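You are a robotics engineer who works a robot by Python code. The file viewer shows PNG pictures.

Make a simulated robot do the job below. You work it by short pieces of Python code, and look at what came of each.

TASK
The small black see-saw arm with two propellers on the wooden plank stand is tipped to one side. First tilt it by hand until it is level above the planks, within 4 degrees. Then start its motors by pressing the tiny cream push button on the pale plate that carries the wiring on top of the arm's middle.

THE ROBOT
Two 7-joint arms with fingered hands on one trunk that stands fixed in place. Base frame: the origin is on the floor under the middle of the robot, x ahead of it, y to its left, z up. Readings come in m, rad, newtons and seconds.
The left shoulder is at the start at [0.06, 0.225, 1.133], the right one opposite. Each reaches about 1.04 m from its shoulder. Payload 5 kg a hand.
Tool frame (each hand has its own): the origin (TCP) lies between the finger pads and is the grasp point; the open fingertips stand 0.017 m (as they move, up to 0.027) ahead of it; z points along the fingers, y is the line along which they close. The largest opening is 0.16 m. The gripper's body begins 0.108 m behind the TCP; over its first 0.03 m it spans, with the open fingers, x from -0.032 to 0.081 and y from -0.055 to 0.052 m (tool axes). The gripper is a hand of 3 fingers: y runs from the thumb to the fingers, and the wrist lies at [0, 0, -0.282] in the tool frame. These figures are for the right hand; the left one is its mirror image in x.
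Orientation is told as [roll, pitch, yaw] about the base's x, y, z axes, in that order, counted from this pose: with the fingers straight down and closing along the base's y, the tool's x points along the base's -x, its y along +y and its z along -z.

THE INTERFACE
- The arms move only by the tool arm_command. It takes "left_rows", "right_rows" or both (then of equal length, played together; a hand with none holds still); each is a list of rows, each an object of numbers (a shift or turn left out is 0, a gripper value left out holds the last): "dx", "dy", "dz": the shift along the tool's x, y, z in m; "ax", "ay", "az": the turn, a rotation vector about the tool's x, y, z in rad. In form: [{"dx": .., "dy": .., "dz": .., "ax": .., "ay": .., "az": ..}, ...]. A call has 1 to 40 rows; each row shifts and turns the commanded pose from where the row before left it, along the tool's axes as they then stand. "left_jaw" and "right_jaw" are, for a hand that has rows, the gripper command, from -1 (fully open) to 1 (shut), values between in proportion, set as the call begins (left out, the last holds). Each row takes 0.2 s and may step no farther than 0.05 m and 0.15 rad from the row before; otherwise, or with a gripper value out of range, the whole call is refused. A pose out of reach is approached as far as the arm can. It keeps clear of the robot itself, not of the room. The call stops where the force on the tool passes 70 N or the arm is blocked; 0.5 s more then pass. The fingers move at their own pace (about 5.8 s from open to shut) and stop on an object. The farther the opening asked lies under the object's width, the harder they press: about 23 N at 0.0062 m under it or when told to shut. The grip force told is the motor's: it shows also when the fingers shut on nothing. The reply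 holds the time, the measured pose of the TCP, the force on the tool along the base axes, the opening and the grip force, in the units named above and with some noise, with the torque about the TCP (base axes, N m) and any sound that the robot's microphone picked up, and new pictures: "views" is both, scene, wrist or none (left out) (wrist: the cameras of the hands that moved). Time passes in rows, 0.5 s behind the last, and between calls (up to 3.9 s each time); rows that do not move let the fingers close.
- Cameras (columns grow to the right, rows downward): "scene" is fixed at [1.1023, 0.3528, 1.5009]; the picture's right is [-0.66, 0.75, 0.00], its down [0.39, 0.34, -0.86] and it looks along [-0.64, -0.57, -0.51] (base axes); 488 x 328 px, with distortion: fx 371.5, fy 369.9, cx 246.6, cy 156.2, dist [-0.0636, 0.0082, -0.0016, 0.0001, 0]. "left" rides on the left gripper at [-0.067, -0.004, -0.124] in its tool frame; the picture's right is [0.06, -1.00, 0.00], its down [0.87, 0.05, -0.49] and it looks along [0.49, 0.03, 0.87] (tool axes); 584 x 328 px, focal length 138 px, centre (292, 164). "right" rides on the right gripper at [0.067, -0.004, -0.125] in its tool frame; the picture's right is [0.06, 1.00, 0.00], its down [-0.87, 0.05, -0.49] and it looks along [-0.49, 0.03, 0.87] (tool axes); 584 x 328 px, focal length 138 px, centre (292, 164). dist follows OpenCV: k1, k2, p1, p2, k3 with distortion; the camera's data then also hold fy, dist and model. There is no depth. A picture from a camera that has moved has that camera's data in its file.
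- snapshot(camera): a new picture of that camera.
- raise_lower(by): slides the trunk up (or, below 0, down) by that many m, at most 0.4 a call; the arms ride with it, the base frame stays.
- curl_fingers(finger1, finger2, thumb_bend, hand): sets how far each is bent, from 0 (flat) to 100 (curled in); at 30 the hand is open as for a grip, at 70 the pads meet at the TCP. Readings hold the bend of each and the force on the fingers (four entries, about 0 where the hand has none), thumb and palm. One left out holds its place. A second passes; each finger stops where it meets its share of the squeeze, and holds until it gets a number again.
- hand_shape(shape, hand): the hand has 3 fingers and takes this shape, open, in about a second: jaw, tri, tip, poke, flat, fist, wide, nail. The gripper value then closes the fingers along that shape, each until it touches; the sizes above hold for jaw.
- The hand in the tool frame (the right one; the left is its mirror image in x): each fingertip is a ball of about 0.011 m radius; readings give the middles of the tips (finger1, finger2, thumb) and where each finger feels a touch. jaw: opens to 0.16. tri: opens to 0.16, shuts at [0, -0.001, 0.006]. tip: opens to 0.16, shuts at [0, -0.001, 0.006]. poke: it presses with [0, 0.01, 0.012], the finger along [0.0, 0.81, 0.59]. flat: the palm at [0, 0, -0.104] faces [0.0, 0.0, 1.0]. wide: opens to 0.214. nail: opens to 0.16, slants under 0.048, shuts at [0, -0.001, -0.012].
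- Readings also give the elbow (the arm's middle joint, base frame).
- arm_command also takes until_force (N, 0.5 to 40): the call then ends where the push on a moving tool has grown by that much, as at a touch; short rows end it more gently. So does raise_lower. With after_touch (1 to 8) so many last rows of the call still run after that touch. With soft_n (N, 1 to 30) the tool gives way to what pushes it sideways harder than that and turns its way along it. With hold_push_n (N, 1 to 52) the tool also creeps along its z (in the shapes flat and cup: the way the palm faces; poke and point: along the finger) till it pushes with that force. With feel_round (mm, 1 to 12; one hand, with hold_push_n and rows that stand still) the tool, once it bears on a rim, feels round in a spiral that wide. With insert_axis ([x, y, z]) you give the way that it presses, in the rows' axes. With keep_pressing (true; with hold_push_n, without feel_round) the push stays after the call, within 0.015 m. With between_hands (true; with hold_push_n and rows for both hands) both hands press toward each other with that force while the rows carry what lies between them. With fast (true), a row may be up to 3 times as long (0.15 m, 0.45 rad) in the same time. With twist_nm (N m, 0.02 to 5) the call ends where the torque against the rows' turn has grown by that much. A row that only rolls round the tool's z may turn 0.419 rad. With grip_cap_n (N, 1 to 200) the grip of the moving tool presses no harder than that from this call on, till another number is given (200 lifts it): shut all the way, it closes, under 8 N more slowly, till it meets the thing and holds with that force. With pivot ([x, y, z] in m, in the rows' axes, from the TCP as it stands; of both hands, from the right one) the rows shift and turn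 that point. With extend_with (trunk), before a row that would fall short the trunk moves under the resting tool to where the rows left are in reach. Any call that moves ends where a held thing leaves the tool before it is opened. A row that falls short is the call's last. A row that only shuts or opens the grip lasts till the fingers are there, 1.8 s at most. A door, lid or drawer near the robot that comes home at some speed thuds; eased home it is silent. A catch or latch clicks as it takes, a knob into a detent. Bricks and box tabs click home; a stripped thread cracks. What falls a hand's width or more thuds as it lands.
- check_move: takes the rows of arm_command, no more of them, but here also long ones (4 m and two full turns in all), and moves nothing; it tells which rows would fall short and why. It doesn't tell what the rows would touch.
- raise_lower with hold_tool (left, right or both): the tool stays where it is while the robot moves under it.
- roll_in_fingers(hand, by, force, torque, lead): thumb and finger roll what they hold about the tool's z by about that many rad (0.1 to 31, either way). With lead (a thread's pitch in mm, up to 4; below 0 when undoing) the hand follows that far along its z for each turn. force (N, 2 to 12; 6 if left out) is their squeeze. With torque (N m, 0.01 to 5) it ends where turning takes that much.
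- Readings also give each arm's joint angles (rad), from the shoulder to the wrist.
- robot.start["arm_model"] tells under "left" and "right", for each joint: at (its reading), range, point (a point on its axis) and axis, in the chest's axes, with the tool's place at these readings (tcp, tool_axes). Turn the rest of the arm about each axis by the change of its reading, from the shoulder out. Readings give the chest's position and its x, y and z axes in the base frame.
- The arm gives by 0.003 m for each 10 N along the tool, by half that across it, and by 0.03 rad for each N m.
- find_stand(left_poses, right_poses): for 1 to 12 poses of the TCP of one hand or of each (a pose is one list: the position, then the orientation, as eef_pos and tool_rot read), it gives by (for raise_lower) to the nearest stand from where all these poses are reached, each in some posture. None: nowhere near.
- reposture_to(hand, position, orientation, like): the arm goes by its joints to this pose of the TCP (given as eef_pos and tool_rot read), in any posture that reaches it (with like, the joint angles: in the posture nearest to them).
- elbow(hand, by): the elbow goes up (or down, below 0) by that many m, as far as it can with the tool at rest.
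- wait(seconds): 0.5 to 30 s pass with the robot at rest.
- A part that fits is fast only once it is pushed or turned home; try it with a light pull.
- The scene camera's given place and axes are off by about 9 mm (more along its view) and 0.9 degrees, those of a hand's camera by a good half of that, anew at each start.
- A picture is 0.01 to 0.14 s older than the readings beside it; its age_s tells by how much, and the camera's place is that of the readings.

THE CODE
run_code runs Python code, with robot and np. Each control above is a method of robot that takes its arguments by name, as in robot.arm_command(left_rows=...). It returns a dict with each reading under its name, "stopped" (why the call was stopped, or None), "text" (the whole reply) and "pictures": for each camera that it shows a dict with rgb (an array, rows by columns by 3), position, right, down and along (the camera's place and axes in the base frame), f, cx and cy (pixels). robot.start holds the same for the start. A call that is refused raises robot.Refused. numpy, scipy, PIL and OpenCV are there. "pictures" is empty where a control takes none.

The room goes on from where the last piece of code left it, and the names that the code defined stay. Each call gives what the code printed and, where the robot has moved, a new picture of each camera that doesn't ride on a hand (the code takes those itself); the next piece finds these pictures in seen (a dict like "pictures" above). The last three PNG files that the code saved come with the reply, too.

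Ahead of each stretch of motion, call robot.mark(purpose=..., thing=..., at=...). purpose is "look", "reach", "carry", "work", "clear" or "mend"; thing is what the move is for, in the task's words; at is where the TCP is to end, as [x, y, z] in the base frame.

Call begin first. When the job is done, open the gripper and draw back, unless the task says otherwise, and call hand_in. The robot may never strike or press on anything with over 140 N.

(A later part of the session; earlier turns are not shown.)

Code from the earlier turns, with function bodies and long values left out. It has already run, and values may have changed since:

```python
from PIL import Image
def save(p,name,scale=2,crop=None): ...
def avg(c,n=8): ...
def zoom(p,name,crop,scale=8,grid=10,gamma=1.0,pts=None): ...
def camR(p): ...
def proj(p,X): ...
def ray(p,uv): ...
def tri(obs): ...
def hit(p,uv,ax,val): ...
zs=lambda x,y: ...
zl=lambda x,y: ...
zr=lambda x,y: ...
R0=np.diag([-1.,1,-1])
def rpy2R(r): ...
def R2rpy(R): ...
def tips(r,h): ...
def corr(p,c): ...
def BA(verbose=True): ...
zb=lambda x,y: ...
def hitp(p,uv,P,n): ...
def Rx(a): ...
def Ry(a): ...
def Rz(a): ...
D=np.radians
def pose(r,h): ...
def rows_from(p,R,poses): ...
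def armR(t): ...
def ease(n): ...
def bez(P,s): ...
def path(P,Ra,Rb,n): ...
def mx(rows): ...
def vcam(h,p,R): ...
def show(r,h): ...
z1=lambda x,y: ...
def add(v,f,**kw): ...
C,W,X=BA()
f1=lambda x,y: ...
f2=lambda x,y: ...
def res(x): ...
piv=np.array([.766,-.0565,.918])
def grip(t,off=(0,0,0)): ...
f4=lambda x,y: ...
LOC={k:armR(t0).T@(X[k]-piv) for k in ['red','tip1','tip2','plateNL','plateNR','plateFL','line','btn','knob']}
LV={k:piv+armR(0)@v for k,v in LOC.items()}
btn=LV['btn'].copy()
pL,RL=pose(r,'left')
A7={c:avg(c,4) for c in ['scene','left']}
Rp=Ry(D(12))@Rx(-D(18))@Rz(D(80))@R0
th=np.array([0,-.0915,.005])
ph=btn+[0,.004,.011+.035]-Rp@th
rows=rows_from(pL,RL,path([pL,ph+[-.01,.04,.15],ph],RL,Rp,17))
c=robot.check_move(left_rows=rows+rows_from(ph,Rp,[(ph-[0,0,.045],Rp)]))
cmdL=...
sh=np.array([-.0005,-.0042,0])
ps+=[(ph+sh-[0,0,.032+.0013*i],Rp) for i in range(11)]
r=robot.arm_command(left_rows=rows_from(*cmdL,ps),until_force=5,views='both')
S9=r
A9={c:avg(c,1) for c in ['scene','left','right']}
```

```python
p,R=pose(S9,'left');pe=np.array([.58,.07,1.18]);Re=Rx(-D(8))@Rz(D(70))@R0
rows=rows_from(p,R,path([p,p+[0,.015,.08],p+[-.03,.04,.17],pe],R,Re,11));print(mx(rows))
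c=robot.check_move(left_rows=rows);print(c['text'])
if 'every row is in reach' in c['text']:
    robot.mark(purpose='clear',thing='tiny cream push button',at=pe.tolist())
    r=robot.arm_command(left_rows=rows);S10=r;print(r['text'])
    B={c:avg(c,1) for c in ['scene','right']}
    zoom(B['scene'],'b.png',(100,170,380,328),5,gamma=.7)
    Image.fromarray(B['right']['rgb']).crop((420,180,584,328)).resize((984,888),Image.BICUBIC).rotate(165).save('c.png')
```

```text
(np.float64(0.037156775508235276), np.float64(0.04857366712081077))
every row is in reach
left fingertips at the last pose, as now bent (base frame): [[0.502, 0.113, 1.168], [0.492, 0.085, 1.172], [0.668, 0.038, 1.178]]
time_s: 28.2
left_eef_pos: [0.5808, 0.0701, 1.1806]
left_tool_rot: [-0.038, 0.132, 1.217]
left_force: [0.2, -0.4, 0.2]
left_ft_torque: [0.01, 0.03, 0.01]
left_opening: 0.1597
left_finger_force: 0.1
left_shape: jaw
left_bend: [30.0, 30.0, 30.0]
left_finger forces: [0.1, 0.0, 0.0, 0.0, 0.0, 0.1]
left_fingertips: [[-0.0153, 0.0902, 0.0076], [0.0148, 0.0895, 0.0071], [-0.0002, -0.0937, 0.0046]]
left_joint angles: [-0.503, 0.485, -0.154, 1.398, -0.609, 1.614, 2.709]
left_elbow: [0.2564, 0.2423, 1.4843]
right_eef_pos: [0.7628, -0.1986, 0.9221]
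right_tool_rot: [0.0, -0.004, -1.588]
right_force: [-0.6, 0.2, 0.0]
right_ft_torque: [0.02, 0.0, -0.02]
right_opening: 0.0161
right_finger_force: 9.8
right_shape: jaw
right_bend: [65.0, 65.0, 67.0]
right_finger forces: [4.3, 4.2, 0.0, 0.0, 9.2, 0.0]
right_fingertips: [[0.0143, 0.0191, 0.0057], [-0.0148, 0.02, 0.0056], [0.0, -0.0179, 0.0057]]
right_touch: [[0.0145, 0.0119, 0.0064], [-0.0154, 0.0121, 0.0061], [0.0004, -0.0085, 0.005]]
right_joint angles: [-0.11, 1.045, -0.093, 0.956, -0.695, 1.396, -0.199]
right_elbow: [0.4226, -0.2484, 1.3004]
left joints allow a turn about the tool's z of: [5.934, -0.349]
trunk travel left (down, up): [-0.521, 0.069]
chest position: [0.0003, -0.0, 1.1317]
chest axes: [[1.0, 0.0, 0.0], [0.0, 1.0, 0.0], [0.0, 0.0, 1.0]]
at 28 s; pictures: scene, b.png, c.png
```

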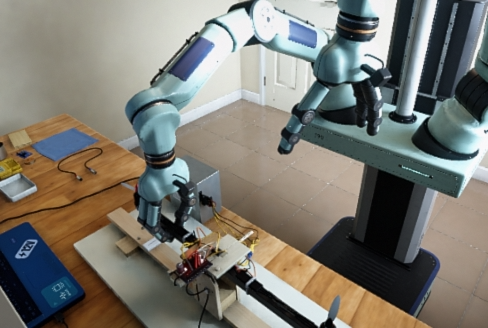

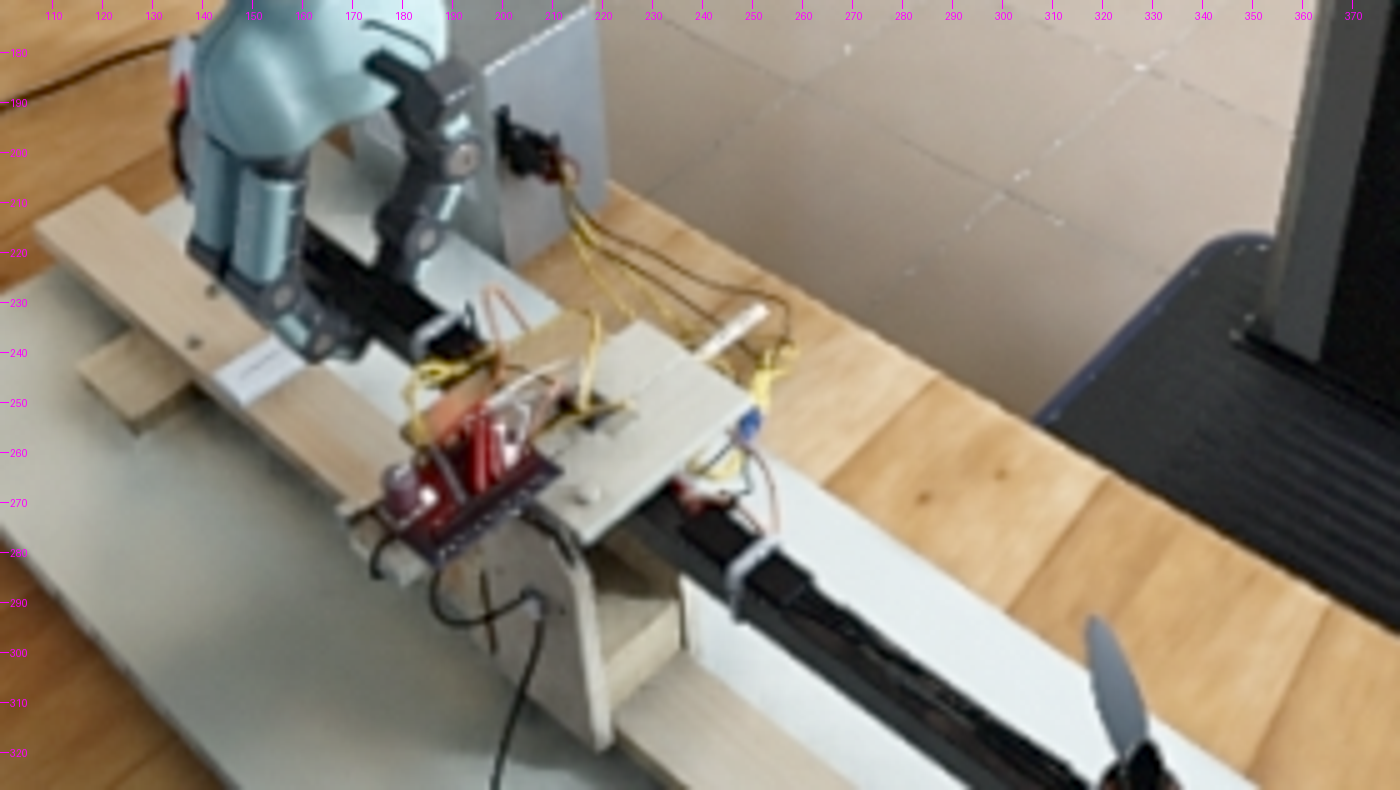

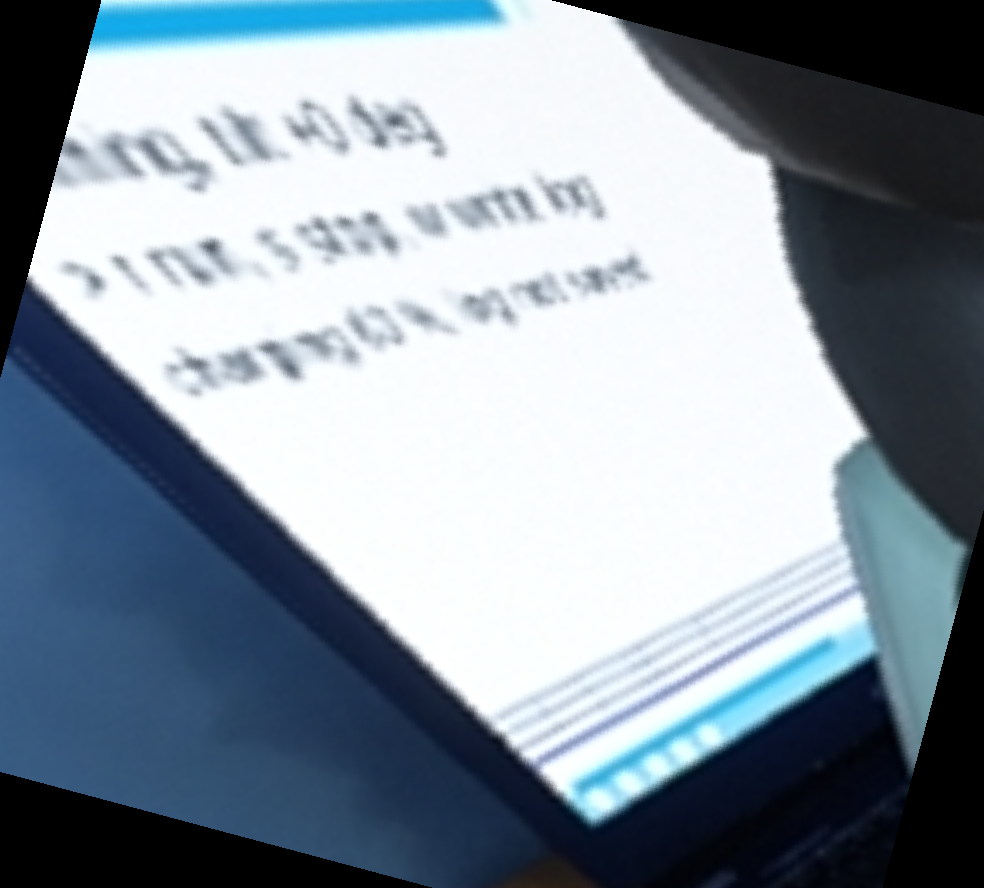

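```python
p,R=pose(S10,'right');pe=np.array([.60,-.22,1.17])
rows=rows_from(p,R,path([p,p+[0,0,.12],p+[0,0,.20],pe],R,R,13));print(mx(rows))
c=robot.check_move(right_rows=rows);print(c['text'])
if 'every row is in reach' in c['text']:
    robot.mark(purpose='clear',thing='black see-saw arm',at=pe.tolist())
    r=robot.arm_command(right_rows=[{}],right_jaw=0.4);print(r['right_opening'],r['right_finger forces'],r['stopped'])
    if r['right_opening']>.04:
        r=robot.arm_command(right_rows=rows,right_jaw=-1.0);S11=r;print(r['text'])
    B={c:avg(c,1) for c in ['scene','right','left']}
    zoom(B['scene'],'b.png',(100,160,380,328),5,gamma=.7)
    save(B['right'],'a.png',2);save(B['left'],'c.png',2)
```

```text
(np.float64(0.035130507231087876), np.float64(3.6378133971831025e-19))
every row is in reach
right fingertips at the last pose, as now bent (base frame): [[0.62, -0.206, 1.163], [0.62, -0.236, 1.163], [0.582, -0.221, 1.164]]
0.0502 [0.1, 0.1, 0.0, 0.0, 0.0, 0.0] None
time_s: 34.8
left_eef_pos: [0.5811, 0.0701, 1.1802]
left_tool_rot: [-0.033, 0.13, 1.217]
left_force: [0.4, 1.1, 0.2]
left_ft_torque: [0.01, 0.0, 0.07]
left_opening: 0.1597
left_finger_force: 0.0
left_shape: jaw
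left_bend: [30.0, 30.0, 30.0]
left_finger forces: [0.0, 0.1, 0.1, 0.1, 0.1, 0.0]
left_fingertips: [[-0.0153, 0.0902, 0.0076], [0.0148, 0.0895, 0.0071], [-0.0002, -0.0937, 0.0046]]
left_joint angles: [-0.503, 0.489, -0.154, 1.395, -0.611, 1.618, 2.707]
left_elbow: [0.2588, 0.2457, 1.4843]
right_eef_pos: [0.5994, -0.2205, 1.1688]
right_tool_rot: [0.005, -0.003, -1.589]
right_force: [-0.2, -1.0, -0.4]
right_ft_torque: [-0.04, -0.01, 0.01]
right_opening: 0.1601
right_finger_force: 0.2
right_shape: jaw
right_bend: [30.0, 30.0, 29.0]
right_finger forces: [0.0, 0.0, 0.1, 0.0, 0.0, 0.1]
right_fingertips: [[0.015, 0.0911, 0.0054], [-0.0151, 0.0915, 0.006], [0.0002, -0.0915, 0.0052]]
right_joint angles: [-0.312, 0.422, -0.152, 1.414, -0.787, 1.648, -0.239]
right_elbow: [0.2526, -0.2923, 1.4807]
right joints allow a turn about the tool's z of: [5.061, -2.793]
trunk travel left (down, up): [-0.521, 0.069]
chest position: [0.0004, -0.0001, 1.1317]
chest axes: [[1.0, 0.0, -0.0001], [0.0, 1.0, 0.0001], [0.0001, -0.0001, 1.0]]
at 35 s; pictures: scene, b.png, a.png, c.png
```

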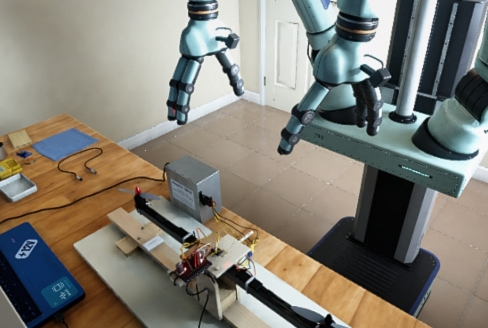

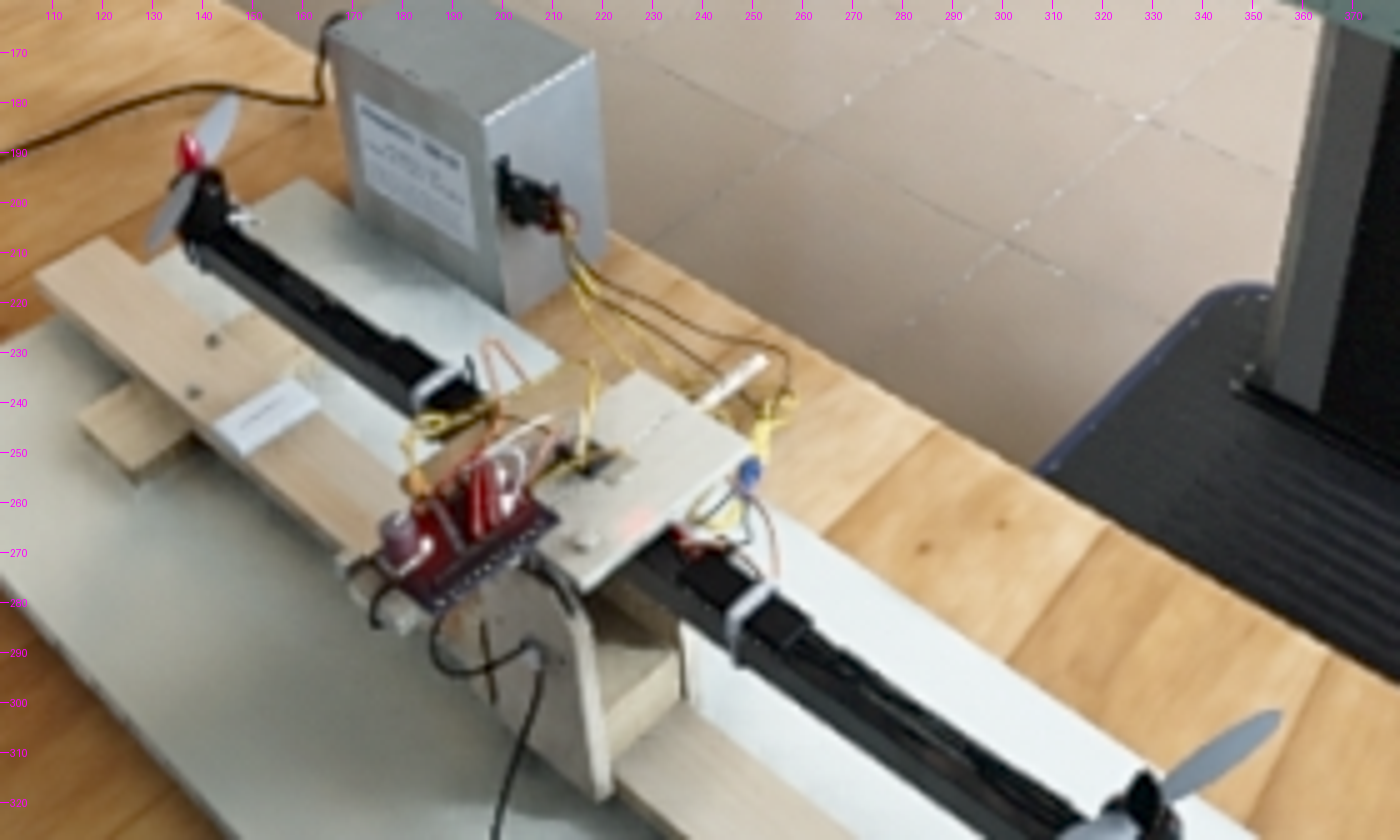

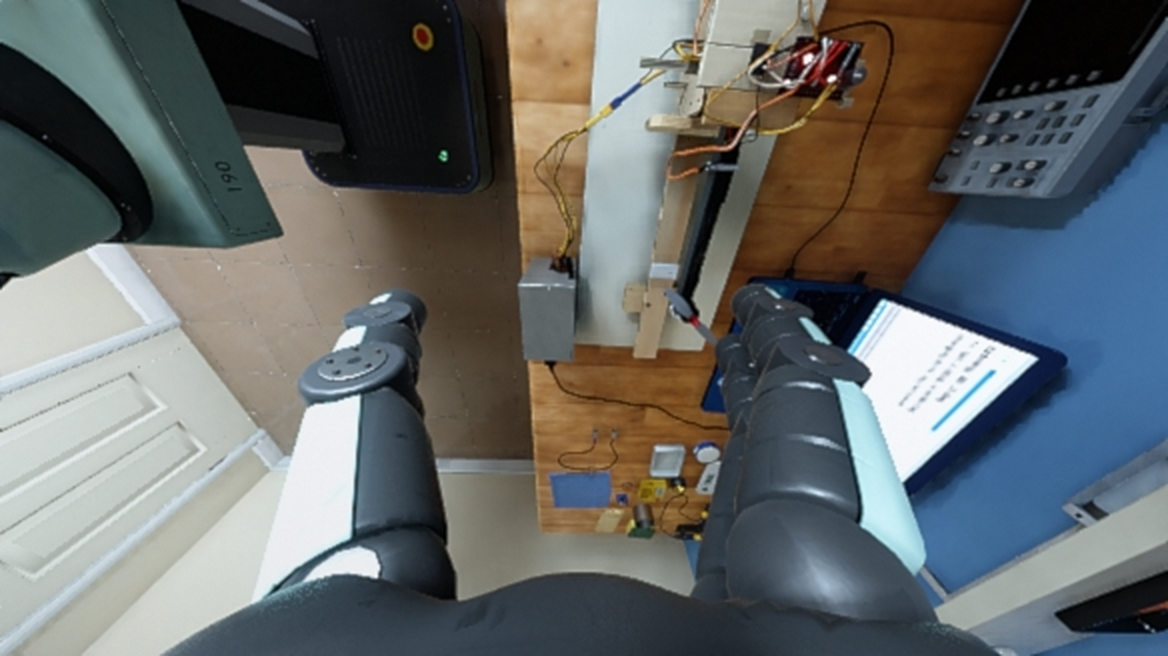

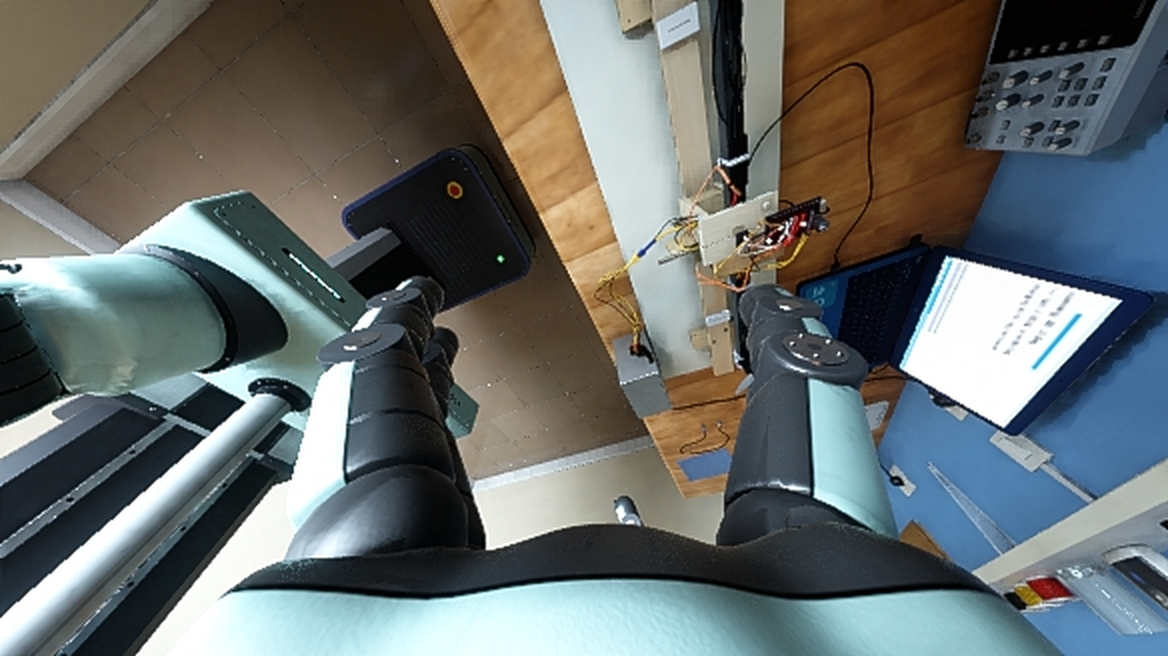

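```python
def tilt(p):
    a=p['rgb'].astype(float)[170:205,128:148];w=np.clip(a[...,0]-2.2*np.maximum(a[...,1],a[...,2]*.9),0,None)
    yy,xx=np.mgrid[170:205,128:148];uv=((w*xx).sum()/w.sum(),(w*yy).sum()/w.sum())
    ts=np.linspace(-8,8,321);e=[abs(proj(W['s0'],piv+armR(D(t))@LOC['red'])[0,1]-uv[1]) for t in ts];return ts[np.argmin(e)],np.round(uv,1)
ims=[];scr=[]
for i in range(8):
    r=robot.wait(seconds=1.0);s=avg('scene',1);q=avg('right',1)
    print(r['time_s'],tilt(s),[l for l in r['text'].split('\n') if 'heard' in l])
    ims.append(s['rgb'][165:328,105:365]);scr.append(np.array(Image.fromarray(q['rgb']).crop((440,155,510,225)).resize((350,350),Image.BICUBIC).rotate(132)))
Image.fromarray(np.vstack([np.hstack(ims[:4]),np.hstack(ims[4:])])).resize((1560,489),Image.BICUBIC).save('a.png')
Image.fromarray(np.vstack([np.hstack(scr[:4]),np.hstack(scr[4:])])).save('b.png')
```

```text
37.9 (np.float64(1.25), array([136.5, 186.9])) []
38.9 (np.float64(-1.7999999999999998), array([137.3, 191.1])) []
40.0 (np.float64(-1.8999999999999995), array([137.3, 191.3])) []
41.0 (np.float64(1.5), array([136.7, 186.5])) []
42.1 (np.float64(0.45000000000000107), array([137., 188.])) []
43.2 (np.float64(-1.8499999999999996), array([137.1, 191.2])) []
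44.2 (np.float64(-1.8499999999999996), array([137.1, 191.2])) []
45.3 (np.float64(1.6500000000000004), array([136.6, 186.3])) []
at 45 s; pictures: scene, a.png, b.png
```

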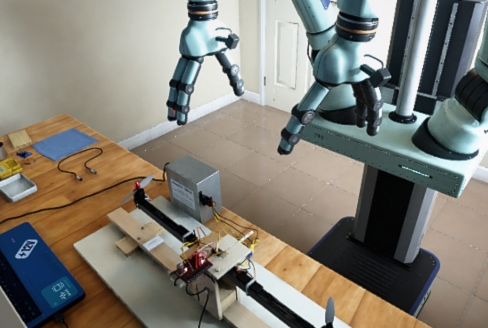

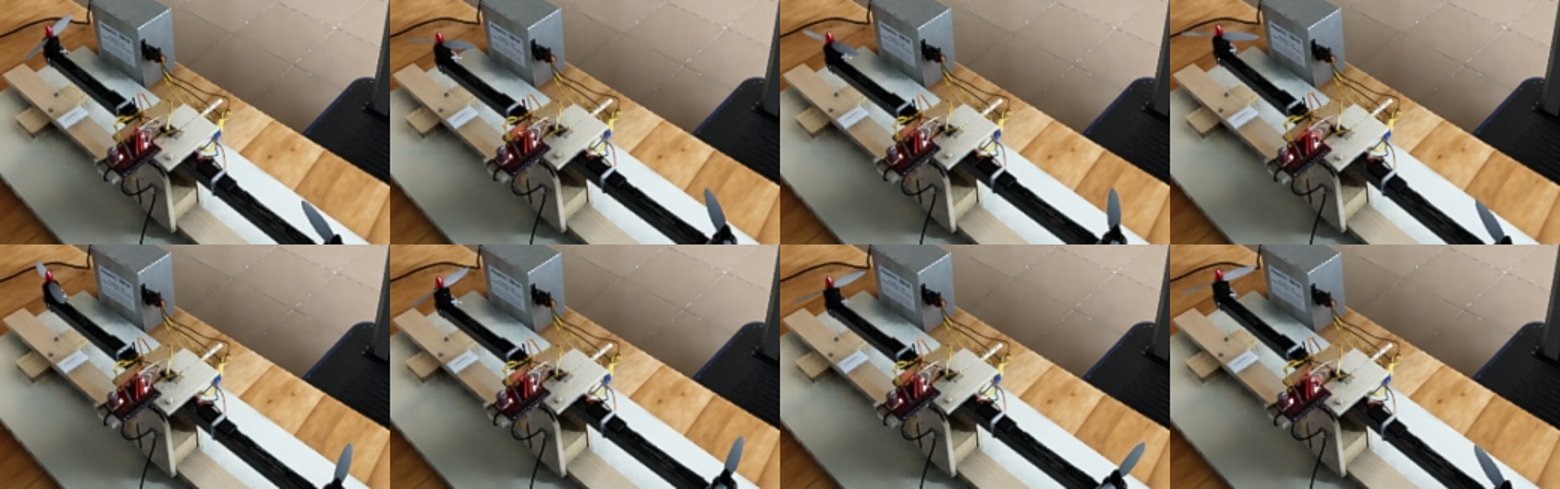

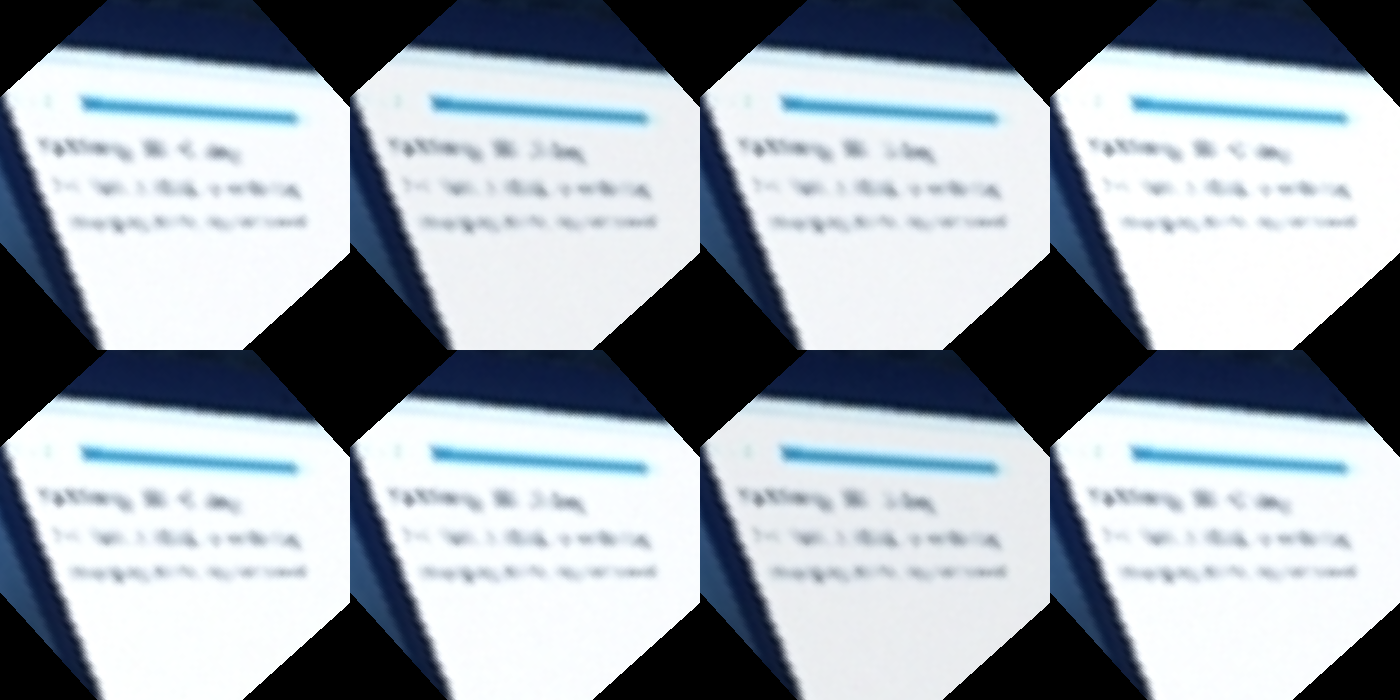

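Request:
hand_in()

```text
Handed in.
```

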